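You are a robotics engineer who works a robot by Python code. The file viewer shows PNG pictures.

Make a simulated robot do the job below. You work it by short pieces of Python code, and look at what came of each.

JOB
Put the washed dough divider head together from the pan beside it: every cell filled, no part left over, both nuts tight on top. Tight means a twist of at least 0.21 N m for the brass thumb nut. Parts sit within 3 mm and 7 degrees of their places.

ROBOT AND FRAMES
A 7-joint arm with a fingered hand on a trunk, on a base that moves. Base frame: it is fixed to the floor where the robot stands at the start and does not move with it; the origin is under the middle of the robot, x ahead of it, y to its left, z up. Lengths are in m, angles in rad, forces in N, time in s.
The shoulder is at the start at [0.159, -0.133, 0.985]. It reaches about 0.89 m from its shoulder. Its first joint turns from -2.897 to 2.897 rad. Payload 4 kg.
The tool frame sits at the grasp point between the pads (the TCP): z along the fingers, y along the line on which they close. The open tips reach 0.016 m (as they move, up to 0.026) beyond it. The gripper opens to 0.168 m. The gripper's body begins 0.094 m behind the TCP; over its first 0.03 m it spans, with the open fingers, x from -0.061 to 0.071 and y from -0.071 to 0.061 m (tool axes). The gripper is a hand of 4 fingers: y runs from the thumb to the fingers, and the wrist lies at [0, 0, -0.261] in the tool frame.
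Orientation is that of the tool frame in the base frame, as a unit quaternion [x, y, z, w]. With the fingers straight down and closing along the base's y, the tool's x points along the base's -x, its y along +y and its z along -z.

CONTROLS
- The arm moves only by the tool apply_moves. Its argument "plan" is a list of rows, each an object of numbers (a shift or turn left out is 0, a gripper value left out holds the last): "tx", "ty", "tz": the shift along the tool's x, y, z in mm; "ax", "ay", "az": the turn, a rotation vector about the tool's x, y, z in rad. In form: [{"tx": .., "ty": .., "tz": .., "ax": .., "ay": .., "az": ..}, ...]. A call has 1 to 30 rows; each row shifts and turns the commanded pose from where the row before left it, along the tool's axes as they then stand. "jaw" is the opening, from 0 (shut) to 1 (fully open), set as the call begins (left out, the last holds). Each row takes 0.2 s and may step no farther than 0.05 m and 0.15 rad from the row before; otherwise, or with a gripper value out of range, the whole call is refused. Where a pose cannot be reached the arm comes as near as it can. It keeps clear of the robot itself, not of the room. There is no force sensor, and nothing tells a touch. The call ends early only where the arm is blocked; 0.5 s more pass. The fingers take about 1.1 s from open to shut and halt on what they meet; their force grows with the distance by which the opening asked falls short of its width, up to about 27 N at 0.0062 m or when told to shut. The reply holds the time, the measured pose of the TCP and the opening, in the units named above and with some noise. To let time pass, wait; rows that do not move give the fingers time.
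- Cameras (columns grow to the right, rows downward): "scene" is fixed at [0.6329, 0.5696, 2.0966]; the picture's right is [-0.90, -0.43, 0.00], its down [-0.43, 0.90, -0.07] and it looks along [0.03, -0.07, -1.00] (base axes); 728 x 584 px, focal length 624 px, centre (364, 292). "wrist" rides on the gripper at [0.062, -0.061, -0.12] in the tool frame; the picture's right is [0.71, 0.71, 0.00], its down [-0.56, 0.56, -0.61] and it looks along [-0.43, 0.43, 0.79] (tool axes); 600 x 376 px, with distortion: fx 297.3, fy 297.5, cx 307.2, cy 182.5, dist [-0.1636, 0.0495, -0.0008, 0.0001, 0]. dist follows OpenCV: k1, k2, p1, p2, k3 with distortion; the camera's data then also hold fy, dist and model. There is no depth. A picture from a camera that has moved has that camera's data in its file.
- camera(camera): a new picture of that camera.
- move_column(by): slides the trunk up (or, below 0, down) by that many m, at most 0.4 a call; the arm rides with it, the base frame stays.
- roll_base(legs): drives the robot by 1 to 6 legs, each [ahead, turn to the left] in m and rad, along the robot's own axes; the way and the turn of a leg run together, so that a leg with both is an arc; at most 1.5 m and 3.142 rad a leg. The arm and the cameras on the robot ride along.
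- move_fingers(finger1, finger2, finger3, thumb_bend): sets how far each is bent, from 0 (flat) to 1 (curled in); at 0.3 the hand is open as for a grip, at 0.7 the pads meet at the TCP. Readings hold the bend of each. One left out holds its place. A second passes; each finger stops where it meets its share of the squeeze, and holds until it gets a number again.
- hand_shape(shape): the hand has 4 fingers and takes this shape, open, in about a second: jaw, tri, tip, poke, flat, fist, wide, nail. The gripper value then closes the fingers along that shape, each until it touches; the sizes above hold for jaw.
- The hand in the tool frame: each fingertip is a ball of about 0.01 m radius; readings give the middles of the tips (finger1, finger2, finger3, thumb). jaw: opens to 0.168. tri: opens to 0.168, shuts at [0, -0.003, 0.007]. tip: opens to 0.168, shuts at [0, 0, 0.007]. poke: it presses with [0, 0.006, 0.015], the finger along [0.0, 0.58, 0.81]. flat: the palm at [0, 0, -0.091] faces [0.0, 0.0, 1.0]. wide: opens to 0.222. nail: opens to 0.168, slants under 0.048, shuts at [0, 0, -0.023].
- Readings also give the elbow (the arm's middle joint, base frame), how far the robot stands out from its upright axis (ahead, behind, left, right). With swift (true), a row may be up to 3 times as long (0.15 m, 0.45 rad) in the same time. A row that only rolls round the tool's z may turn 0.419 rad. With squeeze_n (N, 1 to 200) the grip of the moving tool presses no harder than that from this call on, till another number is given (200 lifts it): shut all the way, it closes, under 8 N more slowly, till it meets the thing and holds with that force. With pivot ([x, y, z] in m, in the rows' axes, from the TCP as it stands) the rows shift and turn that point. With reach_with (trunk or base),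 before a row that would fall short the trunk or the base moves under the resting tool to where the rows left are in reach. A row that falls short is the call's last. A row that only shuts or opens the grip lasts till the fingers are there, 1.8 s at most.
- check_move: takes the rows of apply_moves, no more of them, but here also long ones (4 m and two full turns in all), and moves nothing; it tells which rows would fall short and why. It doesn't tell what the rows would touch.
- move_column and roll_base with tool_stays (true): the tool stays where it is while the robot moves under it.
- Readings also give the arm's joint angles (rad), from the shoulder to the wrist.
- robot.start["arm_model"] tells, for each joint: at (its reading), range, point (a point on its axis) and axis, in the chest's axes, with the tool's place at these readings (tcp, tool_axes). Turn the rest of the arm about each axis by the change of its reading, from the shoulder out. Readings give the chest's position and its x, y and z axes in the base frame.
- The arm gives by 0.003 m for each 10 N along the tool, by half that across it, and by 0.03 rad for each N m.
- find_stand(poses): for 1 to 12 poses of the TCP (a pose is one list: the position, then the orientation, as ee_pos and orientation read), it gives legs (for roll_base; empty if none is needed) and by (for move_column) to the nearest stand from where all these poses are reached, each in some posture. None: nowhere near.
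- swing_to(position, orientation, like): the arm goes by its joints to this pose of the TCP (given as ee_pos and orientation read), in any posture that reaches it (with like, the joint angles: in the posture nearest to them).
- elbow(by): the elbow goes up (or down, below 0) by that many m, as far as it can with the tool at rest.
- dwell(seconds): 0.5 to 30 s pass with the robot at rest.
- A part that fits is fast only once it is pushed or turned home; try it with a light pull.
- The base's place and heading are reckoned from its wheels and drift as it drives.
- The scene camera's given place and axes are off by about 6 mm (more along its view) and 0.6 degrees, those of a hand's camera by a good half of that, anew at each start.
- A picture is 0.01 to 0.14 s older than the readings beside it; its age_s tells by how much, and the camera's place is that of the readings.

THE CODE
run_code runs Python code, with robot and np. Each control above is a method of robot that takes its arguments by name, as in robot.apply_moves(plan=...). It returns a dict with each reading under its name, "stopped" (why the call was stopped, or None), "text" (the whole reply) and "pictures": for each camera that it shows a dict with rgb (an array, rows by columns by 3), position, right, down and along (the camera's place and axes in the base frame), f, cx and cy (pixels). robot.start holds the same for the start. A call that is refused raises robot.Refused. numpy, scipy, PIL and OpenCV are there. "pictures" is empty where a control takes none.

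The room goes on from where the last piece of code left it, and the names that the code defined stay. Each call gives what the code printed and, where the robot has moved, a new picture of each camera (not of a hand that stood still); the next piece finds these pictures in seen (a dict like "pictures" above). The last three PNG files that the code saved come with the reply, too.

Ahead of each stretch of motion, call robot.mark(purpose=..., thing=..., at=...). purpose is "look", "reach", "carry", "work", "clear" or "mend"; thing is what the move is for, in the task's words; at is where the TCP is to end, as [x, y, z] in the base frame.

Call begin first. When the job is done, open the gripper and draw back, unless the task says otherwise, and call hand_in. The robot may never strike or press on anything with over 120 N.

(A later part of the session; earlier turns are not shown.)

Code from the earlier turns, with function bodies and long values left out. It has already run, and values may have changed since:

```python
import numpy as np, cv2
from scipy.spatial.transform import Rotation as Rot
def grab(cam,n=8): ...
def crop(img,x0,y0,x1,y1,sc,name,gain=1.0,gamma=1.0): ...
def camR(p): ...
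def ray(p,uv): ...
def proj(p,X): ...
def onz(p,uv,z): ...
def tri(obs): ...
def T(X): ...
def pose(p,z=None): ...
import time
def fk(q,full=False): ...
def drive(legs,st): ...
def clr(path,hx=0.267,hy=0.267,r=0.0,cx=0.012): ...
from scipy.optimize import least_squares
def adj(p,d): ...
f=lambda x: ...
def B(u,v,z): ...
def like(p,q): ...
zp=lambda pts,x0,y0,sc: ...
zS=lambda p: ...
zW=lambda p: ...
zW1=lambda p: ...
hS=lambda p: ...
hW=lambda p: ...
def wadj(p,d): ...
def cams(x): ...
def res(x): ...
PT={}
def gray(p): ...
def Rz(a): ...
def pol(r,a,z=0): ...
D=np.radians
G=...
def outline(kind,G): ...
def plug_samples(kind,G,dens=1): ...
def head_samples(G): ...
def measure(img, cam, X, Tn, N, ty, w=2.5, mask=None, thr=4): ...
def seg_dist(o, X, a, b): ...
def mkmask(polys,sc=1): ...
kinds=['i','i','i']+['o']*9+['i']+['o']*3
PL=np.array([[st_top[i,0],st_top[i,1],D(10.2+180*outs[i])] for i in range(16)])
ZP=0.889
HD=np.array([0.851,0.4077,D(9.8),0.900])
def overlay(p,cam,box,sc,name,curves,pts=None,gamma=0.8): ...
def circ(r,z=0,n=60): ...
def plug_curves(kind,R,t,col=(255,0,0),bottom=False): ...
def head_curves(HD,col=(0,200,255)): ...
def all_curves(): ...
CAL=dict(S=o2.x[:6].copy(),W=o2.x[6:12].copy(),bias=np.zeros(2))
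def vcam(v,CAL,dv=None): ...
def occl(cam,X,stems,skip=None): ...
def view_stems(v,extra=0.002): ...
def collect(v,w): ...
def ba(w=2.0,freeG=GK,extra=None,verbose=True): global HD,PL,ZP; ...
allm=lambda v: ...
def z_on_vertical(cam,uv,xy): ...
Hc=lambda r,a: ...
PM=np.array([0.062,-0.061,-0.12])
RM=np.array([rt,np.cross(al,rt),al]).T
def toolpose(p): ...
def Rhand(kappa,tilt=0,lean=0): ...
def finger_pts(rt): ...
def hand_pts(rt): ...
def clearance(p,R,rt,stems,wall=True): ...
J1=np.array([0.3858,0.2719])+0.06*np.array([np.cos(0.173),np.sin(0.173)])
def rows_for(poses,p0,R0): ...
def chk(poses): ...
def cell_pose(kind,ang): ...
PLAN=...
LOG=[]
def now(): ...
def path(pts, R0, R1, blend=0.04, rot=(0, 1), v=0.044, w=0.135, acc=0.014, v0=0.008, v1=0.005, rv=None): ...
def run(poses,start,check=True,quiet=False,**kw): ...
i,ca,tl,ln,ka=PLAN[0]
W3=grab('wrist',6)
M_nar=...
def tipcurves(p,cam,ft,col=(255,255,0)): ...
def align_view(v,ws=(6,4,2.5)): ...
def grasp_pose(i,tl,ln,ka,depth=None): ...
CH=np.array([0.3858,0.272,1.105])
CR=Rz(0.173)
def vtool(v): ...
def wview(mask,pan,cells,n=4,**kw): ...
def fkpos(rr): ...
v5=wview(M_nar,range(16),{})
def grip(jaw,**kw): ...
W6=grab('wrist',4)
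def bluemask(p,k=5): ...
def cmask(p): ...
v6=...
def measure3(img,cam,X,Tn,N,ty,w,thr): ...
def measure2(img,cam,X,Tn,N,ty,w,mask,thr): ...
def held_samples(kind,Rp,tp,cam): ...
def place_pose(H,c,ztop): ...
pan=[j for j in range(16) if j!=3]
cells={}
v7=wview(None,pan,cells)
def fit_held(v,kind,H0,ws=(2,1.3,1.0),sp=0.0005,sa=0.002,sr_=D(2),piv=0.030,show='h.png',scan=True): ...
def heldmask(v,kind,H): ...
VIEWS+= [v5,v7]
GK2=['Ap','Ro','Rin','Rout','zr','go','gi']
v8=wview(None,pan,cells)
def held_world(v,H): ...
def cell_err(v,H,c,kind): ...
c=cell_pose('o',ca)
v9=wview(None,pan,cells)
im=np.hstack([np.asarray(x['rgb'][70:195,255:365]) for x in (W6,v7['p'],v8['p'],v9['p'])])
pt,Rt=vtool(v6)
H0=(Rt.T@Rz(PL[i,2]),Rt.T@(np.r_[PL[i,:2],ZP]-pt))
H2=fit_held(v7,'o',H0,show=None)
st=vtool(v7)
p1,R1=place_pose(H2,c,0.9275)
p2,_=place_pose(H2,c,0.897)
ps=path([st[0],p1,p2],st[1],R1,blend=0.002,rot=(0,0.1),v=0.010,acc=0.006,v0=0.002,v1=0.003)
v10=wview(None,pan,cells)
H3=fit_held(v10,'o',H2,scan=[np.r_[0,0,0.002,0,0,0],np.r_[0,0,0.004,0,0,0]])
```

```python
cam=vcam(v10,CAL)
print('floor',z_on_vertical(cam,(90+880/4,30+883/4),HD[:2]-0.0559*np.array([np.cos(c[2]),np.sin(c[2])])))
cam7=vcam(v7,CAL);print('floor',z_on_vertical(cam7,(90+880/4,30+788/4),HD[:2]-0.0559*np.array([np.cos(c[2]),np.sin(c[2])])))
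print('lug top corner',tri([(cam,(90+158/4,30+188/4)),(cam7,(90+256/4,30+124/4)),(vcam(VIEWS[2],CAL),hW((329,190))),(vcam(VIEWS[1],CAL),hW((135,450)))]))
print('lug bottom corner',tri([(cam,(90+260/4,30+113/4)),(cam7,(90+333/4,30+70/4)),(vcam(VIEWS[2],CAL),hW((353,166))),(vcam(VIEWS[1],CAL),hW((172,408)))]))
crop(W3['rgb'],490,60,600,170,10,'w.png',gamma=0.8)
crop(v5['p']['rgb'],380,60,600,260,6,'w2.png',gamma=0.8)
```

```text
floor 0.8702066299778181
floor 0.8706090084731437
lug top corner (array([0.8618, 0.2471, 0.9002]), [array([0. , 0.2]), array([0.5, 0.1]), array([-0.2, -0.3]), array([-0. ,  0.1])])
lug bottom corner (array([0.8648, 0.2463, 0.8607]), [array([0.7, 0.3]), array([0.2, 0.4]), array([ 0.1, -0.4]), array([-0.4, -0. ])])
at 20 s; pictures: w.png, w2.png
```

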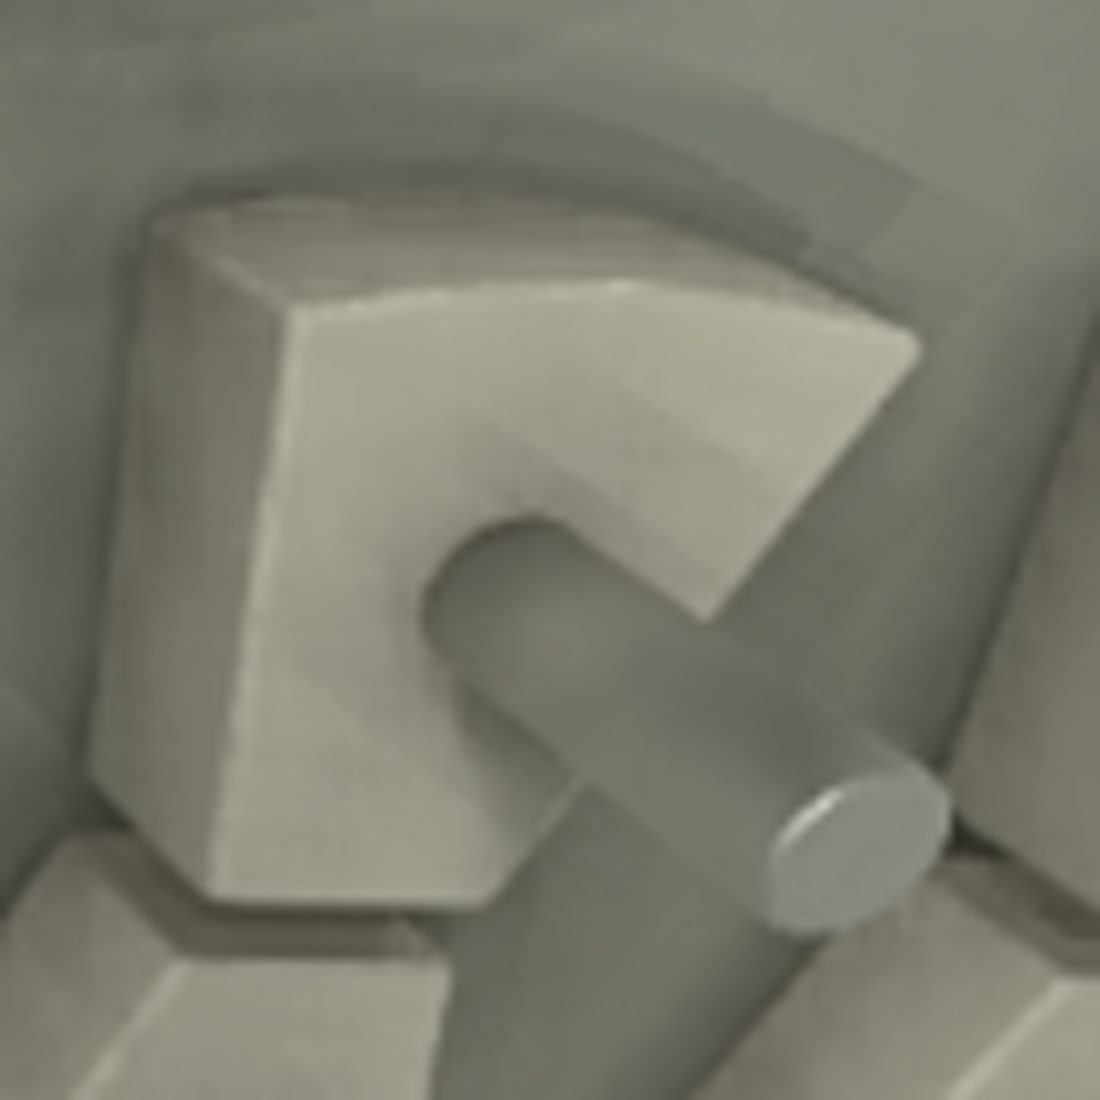

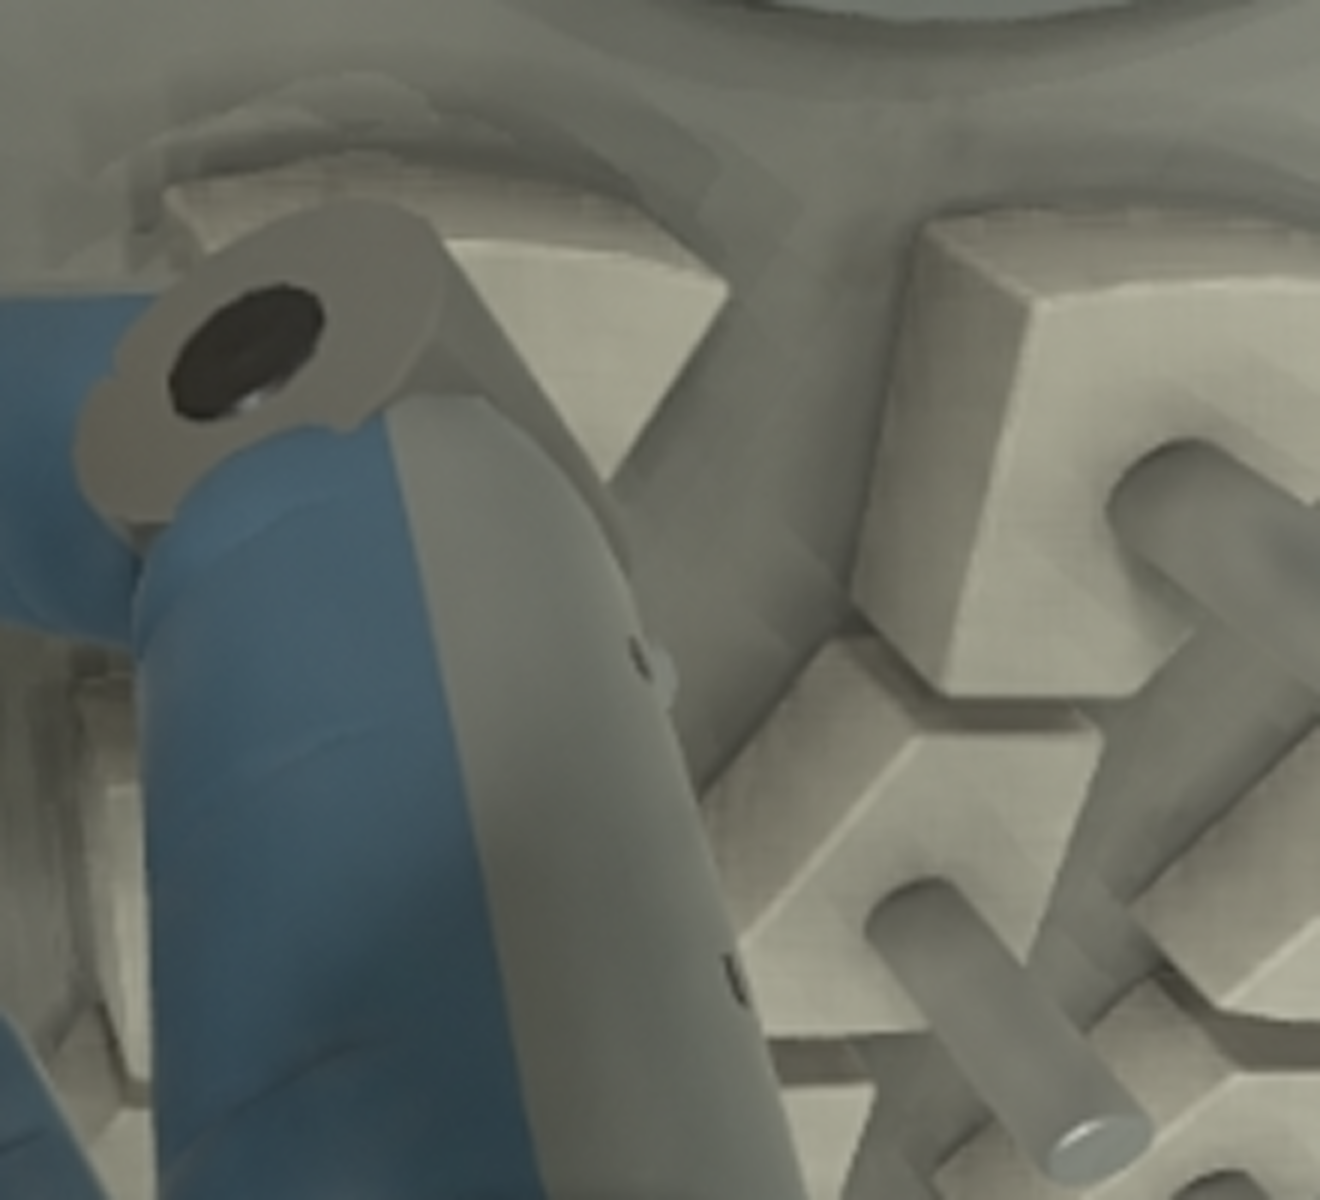

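```python
G['th']=0.020;ZSEAT=0.8905
st=vtool(v10);p2,R2=place_pose(H2,c,ZSEAT-0.0005);p2[:2]=0.5*(p2[:2]+st[0][:2]);print((p2-st[0])*1e3)
r=run(path([st[0],p2],st[1],st[1],v=0.004),st)
v11=wview(None,pan,cells)
robot.mark(purpose='clear',thing='outer plug',at=(p2+[0,0,0.06]).round(4).tolist())
r=grip(0.13)
v12=wview(None,pan,cells)
im=np.hstack([np.asarray(x['p']['rgb'][70:195,245:375]) for x in (v10,v11,v12)]);crop(im,0,0,390,125,4,'w.png',gamma=0.8)
v12['mask']=cmask(v12['p'])|M_nar;print(align_view(v12,(5,3,2,1.5)))
overlay(v12['p'],vcam(v12,CAL),(190,30,420,260),5,'w2.png',head_curves(HD)+plug_curves('o',Rz(c[2]),np.r_[c[:2],ZSEAT]),allm(v12))
```

```text
[-0.1815  0.1672 -5.9446]
rows 2 t 20.8 stopped None err mm [ 0.44 -0.62  1.6 ] deg [-0.08 -0.21 -0.15] w 0.0063 q [0.513, -0.855, -0.155, 2.512, 0.009, 0.763, -1.234] chest z 1.1045 {"joints allow a turn about the tool's z of": [4.189, -1.745]}
t 22.1 w 0.0216 tips [[0.0211, -0.0004, 0.0066], [0.0007, 0.0213, 0.0075], [-0.0207, -0.0004, 0.0064], [-0.0004, -0.0196, 0.0077]] bend [0.65, 0.64, 0.65, 0.65] None
[-0.0007  0.0002 -0.001  -0.0007  0.0008  0.0001]
at 22 s; pictures: scene, wrist, w.png, w2.png
```

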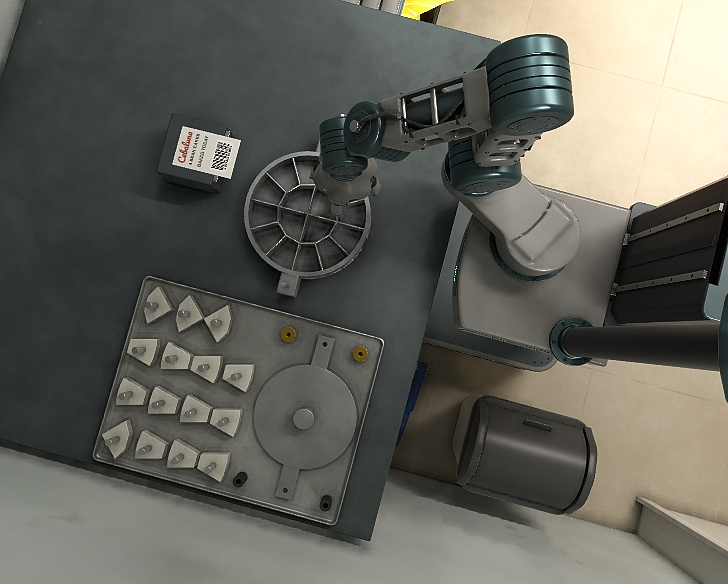

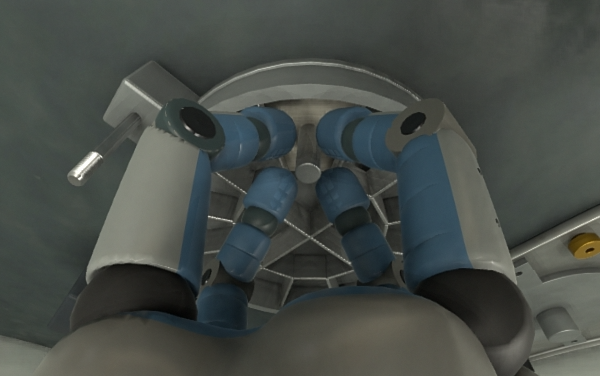

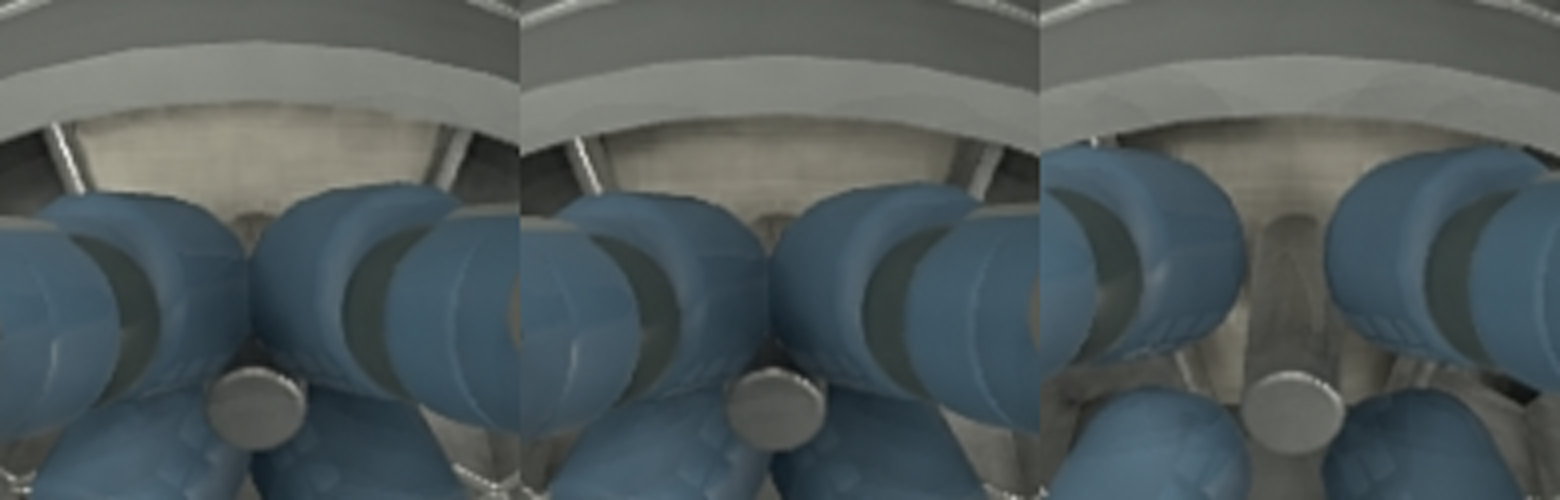

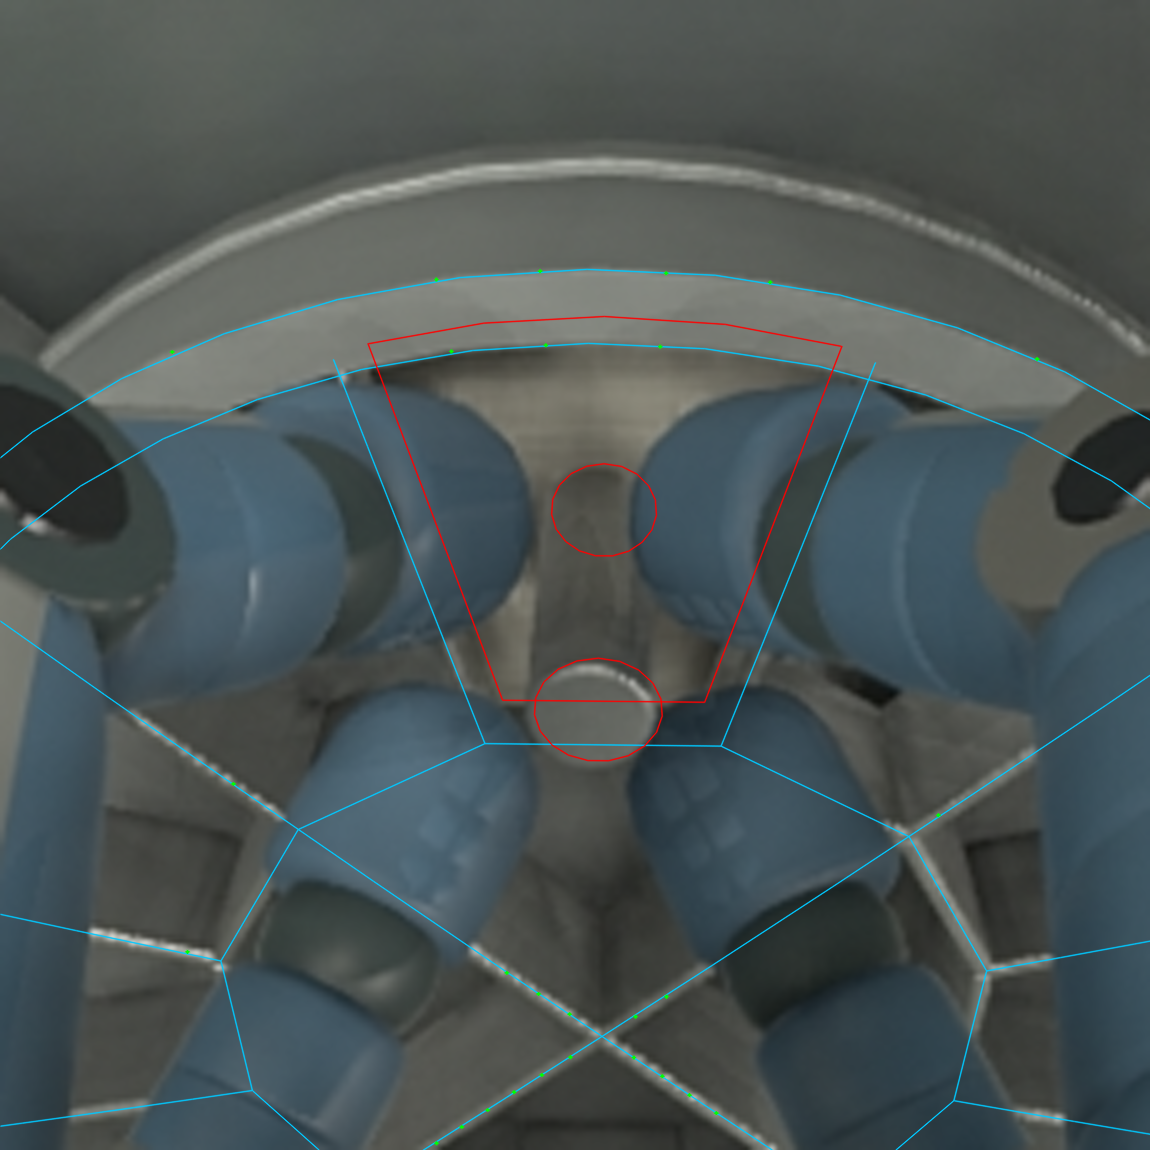

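```python
cells={3:c.copy()}
def tool2cam(X,calW): return (X-(PM+RM@calW[:3]))@(RM@Rot.from_rotvec(calW[3:]).as_matrix())
RING_CAM=tool2cam(np.array([0.0,-0.0024,0.0067]),CAL['W']);print(RING_CAM,297.3*RING_CAM[:2]/RING_CAM[2]+[307.2,182.5])
ringprior=lambda cal:(tool2cam(np.array([0,0,0.007]),cal['W'])-RING_CAM)/[0.0004,0.0007,0.0015]
def headok_for(cells):
    def cellid(P):
        r_=np.hypot(P[:,0],P[:,1]);a=np.degrees(np.arctan2(P[:,1],P[:,0]))%360
        ap=r_*np.cos(D(a%30-15));return np.where(ap<G['Ap'],100+a//90,a//30).astype(int)
    ids=set(cellid(np.array([np.r_[(c_[:2]-HD[:2])@Rz(HD[2])[:2,:2],0] for c_ in cells.values()])).tolist())
    def ok(P,ty):
        N=head_samples(G)[2];bad=np.isin(cellid(P+N*0.003),list(ids))|np.isin(cellid(P-N*0.003),list(ids))
        return ~bad|(ty==1)
    return ok
GK2=['Ap','Ro','Rin','Rout','zr','go','gi']
ba(1.5,GK2,extra=ringprior);G['go']=G['gi']=0.0026
print([x['dv'] for x in VIEWS[1:]])
GC=np.array([0,0,0.007])+RM@(Rot.from_rotvec(CAL['W'][3:]).as_matrix()@(RING_CAM-tool2cam(np.array([0,0,0.007]),CAL['W'])));print('GC',GC)
cells={3:cell_pose('o',235)}
print('stud A',tri([(vcam(v7,CAL),(90+118/4,30+420/4)),(vcam(VIEWS[2],CAL),hW((277,325))),(vcam(VIEWS[0],CAL),hS((630,107)))]))
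print('stud B',tri([(vcam(VIEWS[3],CAL),(235/2.5,222/2.5)),(vcam(v5,CAL),(11.5,123.5)),(vcam(VIEWS[2],CAL),zW((1033,243)))]))
```

```text
[-0.0005 -0.0095  0.152 ] [306.2539 163.8809]
fit [(818, 0.114), (416, 0.127), (441, 0.124), (296, 0.187), (209, 0.128), (198, 0.133), (69, 0.219)]
{'S': array([ 0.0125, -0.0003, -0.0089,  0.0086, -0.0038, -0.0031]), 'W': array([ 0.0003,  0.0002,  0.0005,  0.0038, -0.0044, -0.0068]), 'bias': array([0.0059, 0.097 ])} 
 sdW [0.0004 0.0006 0.0011 0.0008 0.0015 0.002 ]
HD [0.8512 0.4087 0.1771 0.8967] [0.0007 0.0006 0.0024 0.0012] ZP 0.884 {'Ap': 0.0569, 'go': 0.0023, 'gi': 0.0025, 'Ro': 0.1123, 'rso': 0.0877, 'rsi': 0.0344, 'th': 0.02, 'sl': 0.04, 'sr': 0.0063, 'Rin': 0.1137, 'Rout': 0.1217, 'zr': 0.005, 'tv': 0.019}
[array([ 0.0021, -0.0005,  0.0004, -0.0002, -0.0001,  0.0005]), array([ 0.    ,  0.0007, -0.0005, -0.0005,  0.0002,  0.0019]), array([ 0.0003,  0.0005, -0.0009, -0.0005,  0.0008,  0.0003]), array([-0.0007, -0.0011, -0.0002,  0.0015, -0.0005, -0.0021]), array([-0.0002, -0.0004, -0.0003,  0.0009, -0.0006, -0.0001]), array([ 0.    , -0.0008,  0.0004, -0.0001, -0.0007, -0.0002])]
GC [ 0.0005 -0.0008  0.0062]
stud A (array([0.8775, 0.2658, 0.9548]), [array([ 0. , -0.4]), array([-0.3,  0.3]), array([0.2, 0.1])])
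stud B (array([0.8257, 0.5501, 0.9561]), [array([-0.5, -0.9]), array([ 0.6, -1.2]), array([-0.3,  0.4])])
at 22 s; pictures: none, as the robot has not moved
```

```python
STUD=np.array([[0.8775,0.2658],[0.8257,0.5501]]);studs=[(*x,0.956,0.004) for x in STUD]
PT['studAbase'][:2]=STUD[0];PT['studBbase'][:2]=STUD[1]
PLAN[1]=(15,115,10,245,155)
JO=0.14;ZPRE=0.9295;ST={}
def finger_pts(rt):
    sl=np.interp(rt,[0.01,0.0165,0.025,0.04,0.0935],D(np.array([35.6,31,26,17,-21])));zt=0.007
    k=np.array([rt+0.05*np.sin(sl),zt-0.05*np.cos(sl)]);tp=np.array([rt,zt]);b=np.array([0.045,-0.119])
    rz=np.r_[tp+(k-tp)*np.linspace(0,1,10)[:,None],k+(b-k)*np.linspace(0.1,1,10)[:,None]];rad=np.r_[np.linspace(0.0102,0.013,10),np.full(10,0.0135)]
    return np.vstack([np.c_[rz[:,0]*np.cos(a),rz[:,0]*np.sin(a),rz[:,1]] for a in D(np.array([0,90,180,270]))]),np.tile(rad,4),zt
def grasp_pose(i,tl,ln,ka,depth=None):
    R=Rhand(ka,tl,ln);depth=depth or 0.014+0.002*np.tan(D(tl))
    return np.r_[PL[i,:2],ZP+G['sl']-depth]-R@GC,R
def align_view(v,ws=(5,3,2,1.5),sp=0.0015,sr_=0.002):
    if v['cells']: v['headok']=headok_for(v['cells'])
    for w in ws:
        collect(v,w)
        if not v['ob']: print('NO EDGES');return v['dv']
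        HP,_,_,hty=head_samples(G);HX=HP@Rz(HD[2]).T+[HD[0],HD[1],HD[3]];PP={k:plug_samples(k,G)[0] for k in 'io'}
        X=np.vstack([HX[ix] if k=='h' else PP[kinds[k]][ix]@Rz(PL[k,2]).T+[PL[k,0],PL[k,1],ZP] for k,ix,m,n in v['ob']])
        m=np.vstack([o_[2] for o_ in v['ob']]);n=np.vstack([o_[3] for o_ in v['ob']])
        e_=lambda d:((proj(vcam(v,CAL,d),X)-m)*n).sum(1)
        def f(d):
            e=e_(d)/(0.25*w);return np.r_[np.sign(e)*np.sqrt(np.log1p(e*e)),d[:3]/sp,d[3:]/sr_]
        o_=least_squares(f,v['dv'],x_scale=1e-3);v['dv']=o_.x
    sd=np.sqrt(np.diag(np.linalg.inv(o_.jac.T@o_.jac)));v['q']=(len(m),np.median(np.abs(e_(v['dv']))))
    print('view: n',len(m),'mad %.2f'%v['q'][1],'dv mm',(v['dv'][:3]*1e3).round(1),'mrad',(v['dv'][3:]*1e3).round(1),'sd',(sd[:3]*1e3).round(2))
    return v['dv']
def obstacles(skip=None):
    return [(*PL[j,:2],ZP+G['sl'],0.0063) for j in pan if j!=skip]+[(*c_[:2],ZSEAT+G['sl'],0.0063) for j,c_ in cells.items() if j!=skip]+studs
def path_clear(ps,rt,obs,first=0):
    cl=np.array([clearance(p,R,rt,obs) for p,R in ps[first:]]);return cl.min(0).round(4)
def reach(k,back=0.0,zt=1.0,dry=False,depth=None,jaw=JO):
    i,ca,tl,ln,ka=PLAN[k];g,R=grasp_pose(i,tl,ln,ka,depth);st=vtool(ST['v'])
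    b=(J1-g[:2]);b=np.r_[b/np.linalg.norm(b)*back,0]
    pts=[st[0],np.r_[st[0][:2],zt],np.r_[g[:2],zt]+b]+([g+[0,0,0.04]] if back else [])+[g]
    ps=path(pts,st[1],R,blend=[0.045,0.04,0.015][:len(pts)-2],rot=(0.1,0.8),v0=0.006,v1=0.003,acc=0.012)
    print('clear',path_clear(ps,0.0215,obstacles(i),1),'rows',len(ps))
    if dry: print(robot.check_move(plan=rows_for(ps,*st))['text']);return
    robot.mark(purpose='reach',thing='inner plug' if kinds[i]=='i' else 'outer plug',at=g.round(4).tolist())
    run(ps,st,jaw=jaw)
    v=wview(None,pan,cells);v['mask']=cmask(v['p'])|M_nar;align_view(v);ST.update(v=v,g=(g,R),k=k)
    pt,Rt=vtool(v);print('off target mm',((pt-g)*1e3).round(1),'deg',np.degrees(Rot.from_matrix(Rt@R.T).as_rotvec()).round(2))
    overlay(v['p'],vcam(v,CAL),(0,0,600,376),2.2,'w.png',head_curves(HD)+sum([plug_curves(kinds[j],Rz(PL[j,2]),np.r_[PL[j,:2],ZP]) for j in pan],[]),allm(v) if v['ob'] else None)
ST['v']=v12
reach(1,back=0.03,dry=True)
reach(1,back=0.03)
```

```text
clear [0.0161 0.021  0.8961] rows 20
every row is in reach
fingertips at the last pose, as now bent (base frame): [[0.796, 0.94, 0.918], [0.823, 0.928, 0.916], [0.811, 0.901, 0.911], [0.785, 0.914, 0.911]]
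clear [0.0161 0.021  0.8961] rows 20
rows 20 t 26.5 stopped None err mm [-3.21 -3.92  5.79] deg [0.16 0.23 0.19] w 0.023 q [-0.642, -0.304, 0.977, 0.866, -0.014, 1.124, 0.78] chest z 1.1046 {"joints allow a turn about the tool's z of": [2.269, -3.84]}
view: n 46 mad 0.14 dv mm [ 0.5 -0.7 -0.6] mrad [-0.9 -0.5  0.9] sd [0.21 0.39 0.55]
off target mm [-2.7 -4.6  5.3] deg [0.11 0.21 0.24]
at 26 s; pictures: scene, wrist, w.png
```

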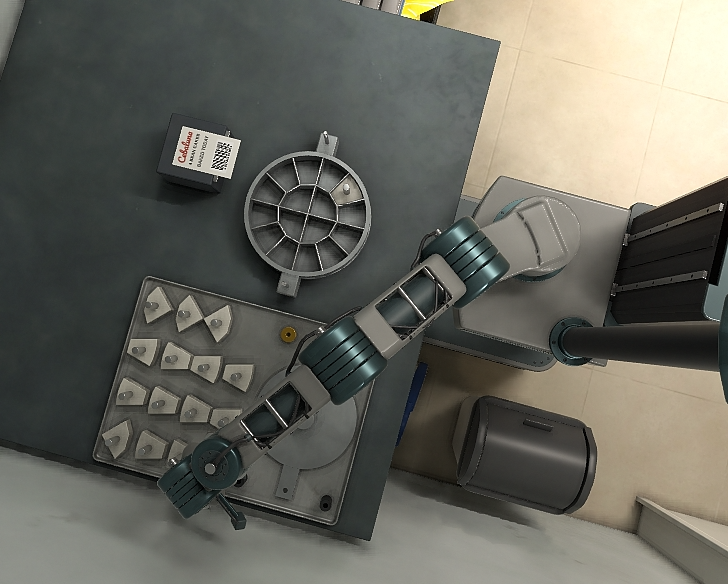

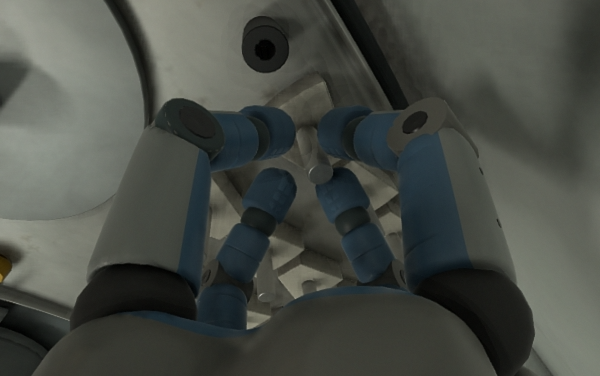

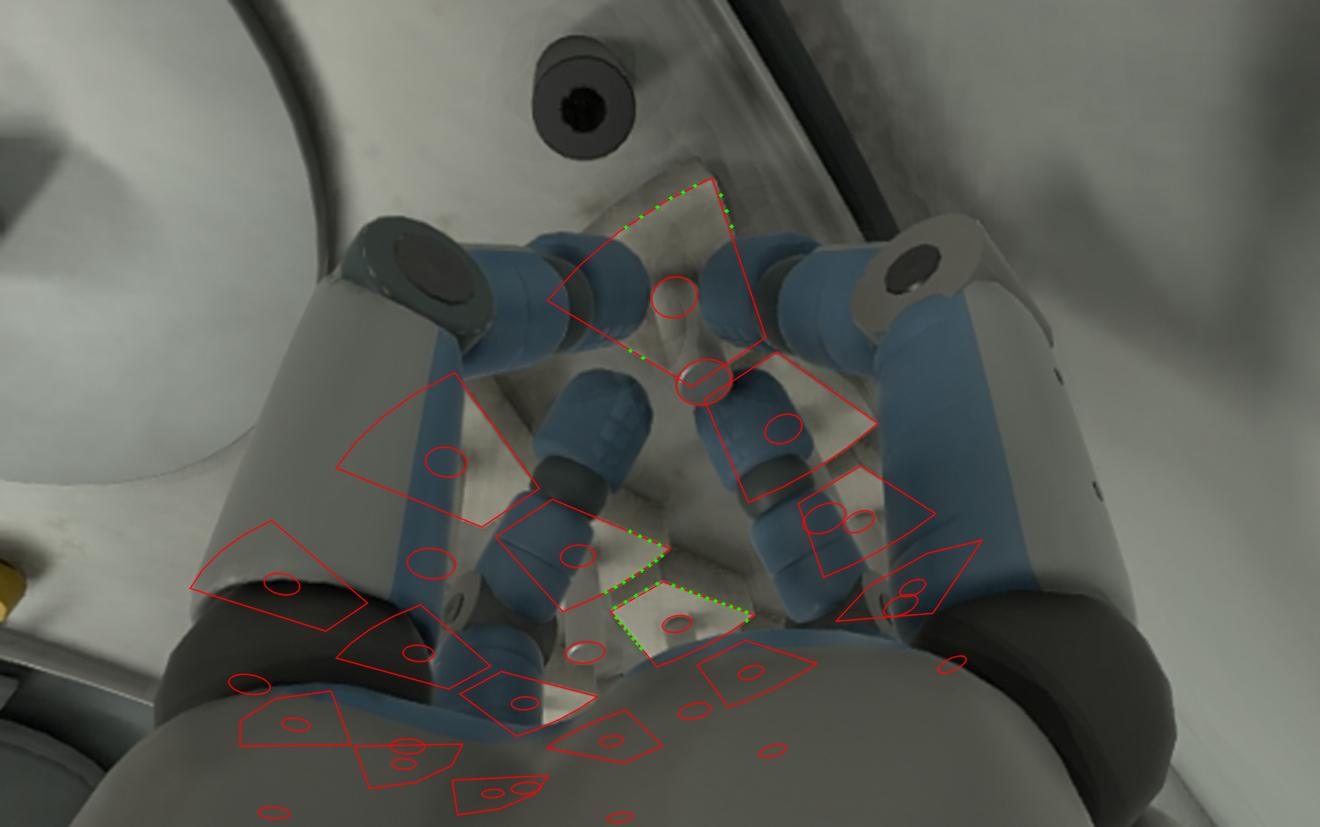

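```python
r=robot.dwell(seconds=0.5);LOG.append(r);print(r['joint angles'],(fkpos(LOG[-1])-fkpos(LOG[-2]))*1e3)
def look(mask_extra=None):
    v=wview(None,pan,cells);v['mask']=cmask(v['p'])|(M_nar if mask_extra is None else mask_extra);align_view(v);ST['v']=v;return v
v=look();g,R=ST['g'];pt,Rt=vtool(v);print('off target mm',((pt-g)*1e3).round(1),'deg',np.degrees(Rot.from_matrix(Rt@R.T).as_rotvec()).round(2))
```

```text
[-0.642, -0.307, 0.974, 0.869, -0.012, 1.122, 0.78] [-1.1331  0.7246  0.8015]
view: n 45 mad 0.12 dv mm [ 0.7 -0.6 -0.5] mrad [-0.8  0.2 -0.4] sd [0.21 0.37 0.56]
off target mm [-2.9 -5.   5.6] deg [0.14 0.24 0.17]
at 27 s; pictures: scene, wrist
```

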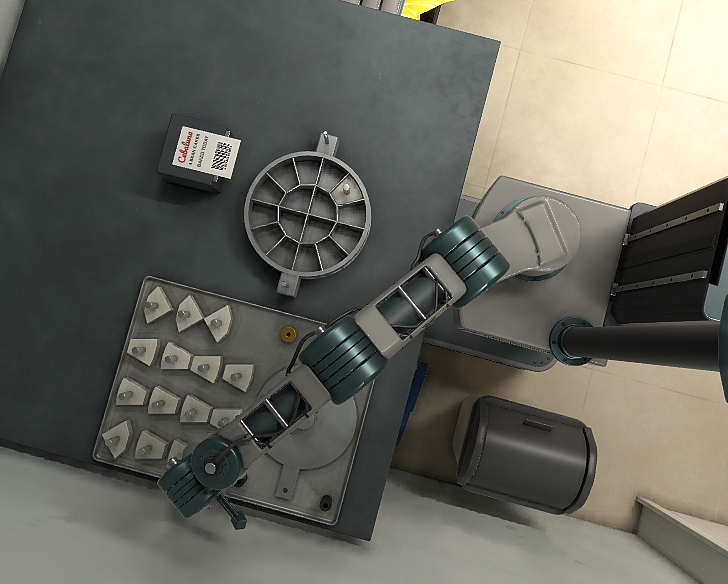

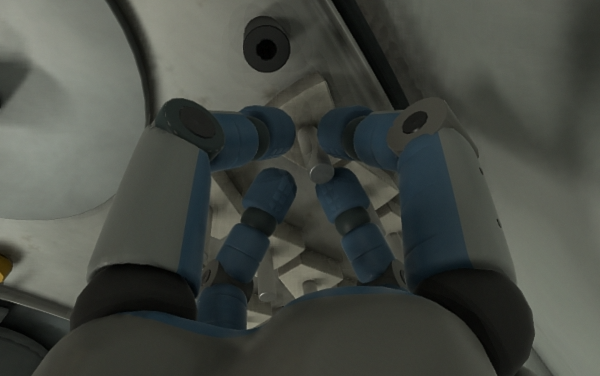

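```python
import re,json
def cm(rows):
    o_=robot.check_move(plan=rows);t=o_['text'];return np.array(json.loads(re.search(r'\(base frame\): (\[\[.*?\]\])',t).group(1))),o_
a,o_=cm([dict(tx=0.0)]);print(o_,a.mean(0))
ft=np.array(LOG[-1]['fingertips']);pt,Rt=vtool(v);print('vision ring',pt+Rt@ft.mean(0),'target',g+R@GC)
for row in (dict(tx=-200.0),dict(ty=200.0),dict(tz=-100.0),dict(tx=-200.0,az=1.0),dict(tx=-20.0,az=0.14)):
    try:
        b,o_=cm([row]);print(row,Rt.T@(b.mean(0)-a.mean(0))*1e3,o_['text'][:60])
    except Exception as e: print(row,e)
b,o_=cm([dict(tx=-20.0,az=0.14)]*10);p_,R_=np.zeros(3),np.eye(3)
for _ in range(10): p_=p_+R_@[-20,0,0];R_=R_@Rz(0.14)
print(Rt.T@(b.mean(0)-a.mean(0))*1e3,p_)
```

```text
{'stopped': None, 'text': 'every row is in reach\nfingertips at the last pose, as now bent (base frame): [[0.796, 0.94, 0.918], [0.823, 0.928, 0.916], [0.811, 0.901, 0.911], [0.784, 0.914, 0.911]]', 'every row is in reach': '', 'fingertips at the last pose, as now bent (base frame)': [[0.796, 0.94, 0.918], [0.823, 0.928, 0.916], [0.811, 0.901, 0.911], [0.784, 0.914, 0.911]], 'pictures': {}} [0.8035 0.9208 0.914 ]
vision ring [0.8041 0.9146 0.9146] target [0.8064 0.9193 0.9097]
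{'tx': -200.0} [-200.133     0.1955    0.2108] every row is in reach
fingertips at the last pose, as now be
{'ty': 200.0} [  0.301  199.7075  -0.8071] would fall short: row 1 (row 1: the arm can't take that pose
{'tz': -100.0} [  -0.3023   -0.4731 -100.3796] every row is in reach
fingertips at the last pose, as now be
{'tx': -200.0, 'az': 1.0} [-199.8453    0.0156    0.4798] every row is in reach
fingertips at the last pose, as now be
{'tx': -20.0, 'az': 0.14} [-20.2011  -0.063    0.19  ] every row is in reach
fingertips at the last pose, as now be
[-149.1242 -108.6538    0.6338] [-148.8488 -108.5279    0.    ]
at 27 s; pictures: scene, wrist
```

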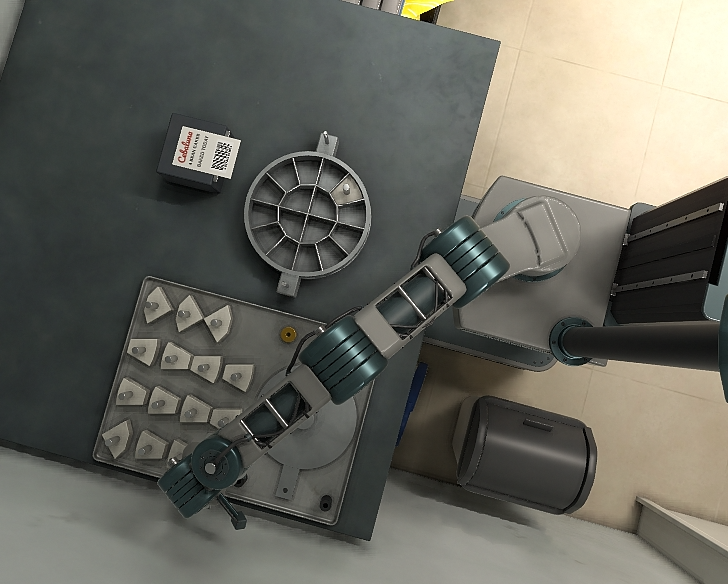

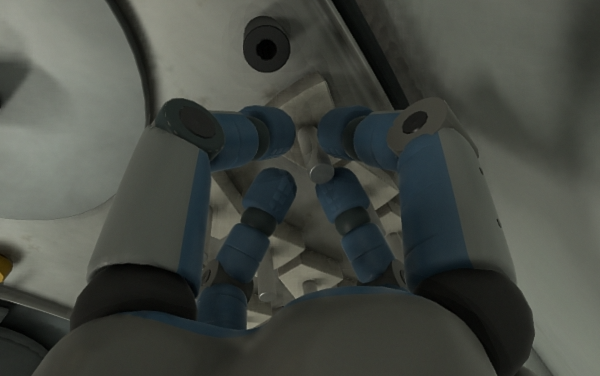

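```python
S3=grab('scene',8);cS=vcam(VIEWS[0],CAL)
q=LOG[-1]['joint angles'];p_,R_,pts=fk(q,True);pw=CH+pts@CR.T
print('joints (u,v,z)',T(pw).round(3));print('cam',T(v['p']['position']),'tcp',T(pt))
print('wall floor',T(onz(cS,[(392,468),(637,534)],0)))
print('table end',T(onz(cS,[(371,540),(0,439)],0.86)))
wl=lambda z:np.array([B(u,1.04,z) for u in np.linspace(0,0.7,8)])
overlay(S3,cS,(130,400,330,570),7,'s.png',[(wl(0.86),(255,0,0)),(wl(1.04),(0,255,0)),(wl(1.18),(0,200,255)),(circ(0.005)+pw[5],(255,255,0)),(circ(0.005)+v['p']['position'],(255,255,0))])
crop(v['p']['rgb'],300,0,600,376,3.5,'w.png',gamma=0.6)
print(LOG[-1]['text'])
```

```text
joints (u,v,z) [[-0.131  0.394  0.945]
 [ 0.003  0.493  1.025]
 [ 0.003  0.493  1.105]
 [ 0.142  0.685  1.223]
 [ 0.267  0.857  1.2  ]
 [ 0.309  0.916  1.18 ]
 [ 0.316  0.926  1.111]]
cam [[0.252  0.9847 1.0406]] tcp [[0.3349 0.9509 0.9214]]
wall floor [[-0.0706  1.0428  0.    ]
 [-0.8955  1.0387  0.    ]]
table end [[0.011  1.0192 0.86  ]
 [0.7591 1.0231 0.86  ]]
time: 27.0
ee_pos: [0.8036, 0.9169, 0.9217]
orientation: [0.57, 0.817, 0.085, -0.018]
gripper_width: 0.023
shape: jaw
bend: [0.64, 0.64, 0.64, 0.65]
fingertips: [[0.0211, -0.0004, 0.0066], [0.0007, 0.0213, 0.0075], [-0.0207, -0.0004, 0.0064], [0.0006, -0.0216, 0.0073]]
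joint angles: [-0.642, -0.307, 0.974, 0.869, -0.012, 1.122, 0.78]
elbow: [0.6636, 0.614, 1.2223]
trunk travel left (down, up): [-0.588, 0.002]
robot x, y, heading: [0.3866, 0.2696, 0.171]
stands out: [0.589, 0.262, 0.628, 0.267]
chest position: [0.3857, 0.2722, 1.1046]
chest axes: [[0.9851, 0.1719, 0.0], [-0.1719, 0.9851, -0.0002], [0.0, 0.0002, 1.0]]
at 27 s; pictures: s.png, w.png
```

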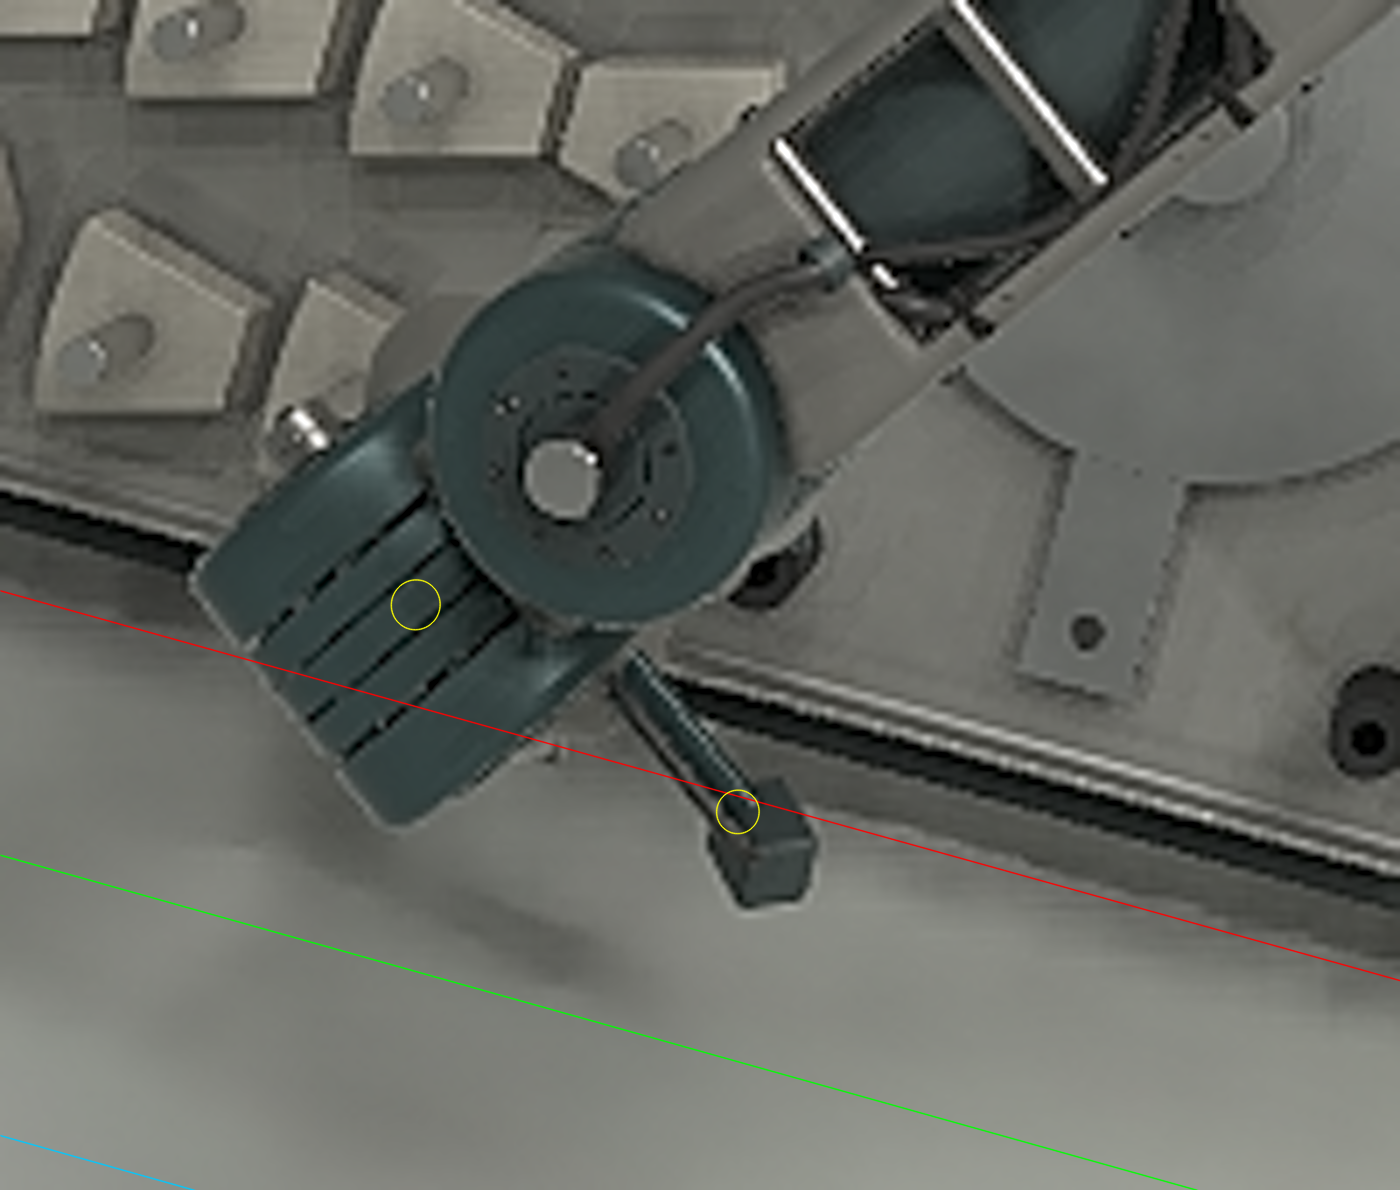

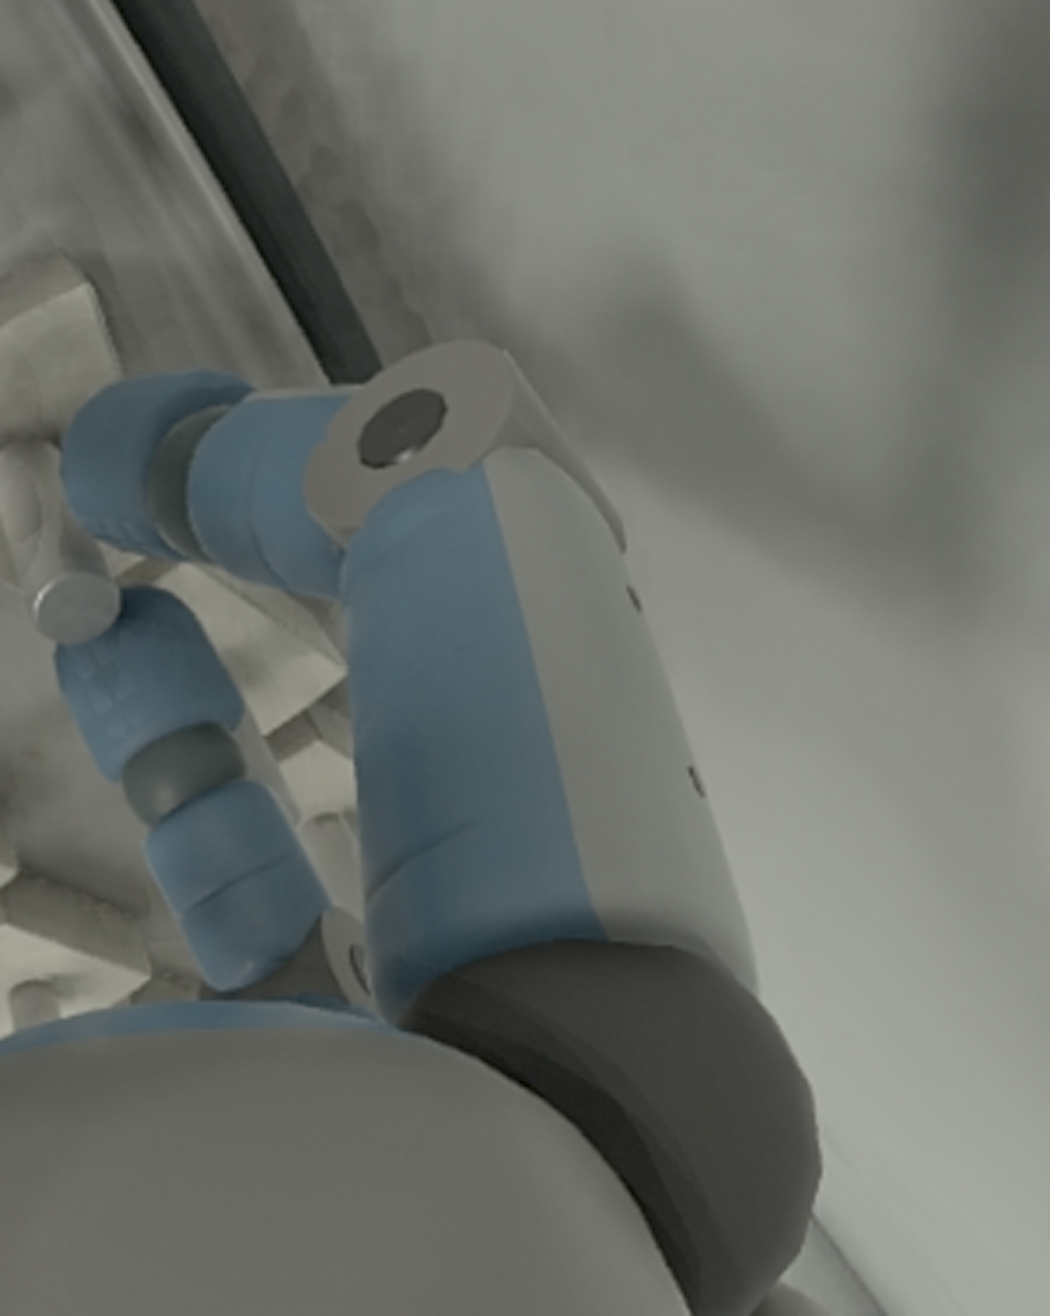

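```python
rng=np.random.default_rng(0)
def cmd_pose(n=14):
    data=[]
    for k in range(n):
        t=rng.normal(size=3);t*=rng.uniform(0.5,1.0)/np.linalg.norm(t)*(k%3!=0)+0.01;a=rng.normal(size=3);a*=rng.uniform(0.2,3.0)/np.linalg.norm(a)
        b,_=cm([dict(tx=t[0]*1e3,ty=t[1]*1e3,tz=t[2]*1e3,ax=a[0],ay=a[1],az=a[2])]);data.append((t,Rot.from_rotvec(a).as_matrix(),b))
    p0,R0=now()
    def f(x):
        R=Rot.from_rotvec(x[3:6]).as_matrix()@R0;F=x[6:].reshape(4,3)
        return np.concatenate([(p0+x[:3]+(t+F@Q.T)@R.T-b).ravel() for t,Q,b in data])*1e3
    o_=least_squares(f,np.r_[np.zeros(6),np.ravel(LOG[-1]['fingertips'])],x_scale=1e-3)
    print('cmd fit rms %.2f'%np.sqrt(np.mean(o_.fun**2)),'tips',o_.x[6:].reshape(4,3).round(4).tolist())
    return p0+o_.x[:3],Rot.from_rotvec(o_.x[3:6]).as_matrix()@R0
t0=time.time();CMD=cmd_pose();print(time.time()-t0)
def rvd(Ra,Rb): return Rot.from_matrix(Ra@Rb.T).as_rotvec()
pt,Rt=vtool(v);print('act-cmd',(pt-CMD[0])*1e3,rvd(Rt,CMD[1])*1e3,'ee-cmd',(LOG[-1]['ee_pos']-CMD[0])*1e3)
OFF=[(pt,Rt,pt-CMD[0],rvd(Rt,CMD[1]))]
s12=vtool(v12);g,R=ST['g']
Rc0=CMD[1]@R.T@s12[1];pc0=CMD[0]-Rc0@s12[1].T@(g-s12[0])
print('at head: act-cmd',(s12[0]-pc0)*1e3,rvd(s12[1],Rc0)*1e3,'ee-cmd',(LOG[-3]['ee_pos']-pc0)*1e3)
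OFF.append((s12[0],s12[1],s12[0]-pc0,rvd(s12[1],Rc0)))
```

```text
cmd fit rms 0.26 tips [[0.0212, -0.0001, 0.006], [-0.0, 0.0209, 0.0069], [-0.021, -0.0, 0.0069], [-0.0002, -0.0211, 0.0071]]
5.599844455718994
act-cmd [ 1.2211 -6.5327  0.7166] [-3.0757  2.7616 -0.5302] ee-cmd [ 0.8316 -2.8124  1.002 ]
at head: act-cmd [ 2.1114 -1.493  -1.6911] [-5.5212 -1.3462 -3.4821] ee-cmd [ 1.4707 -0.0482 -1.798 ]
at 27 s; pictures: scene, wrist
```

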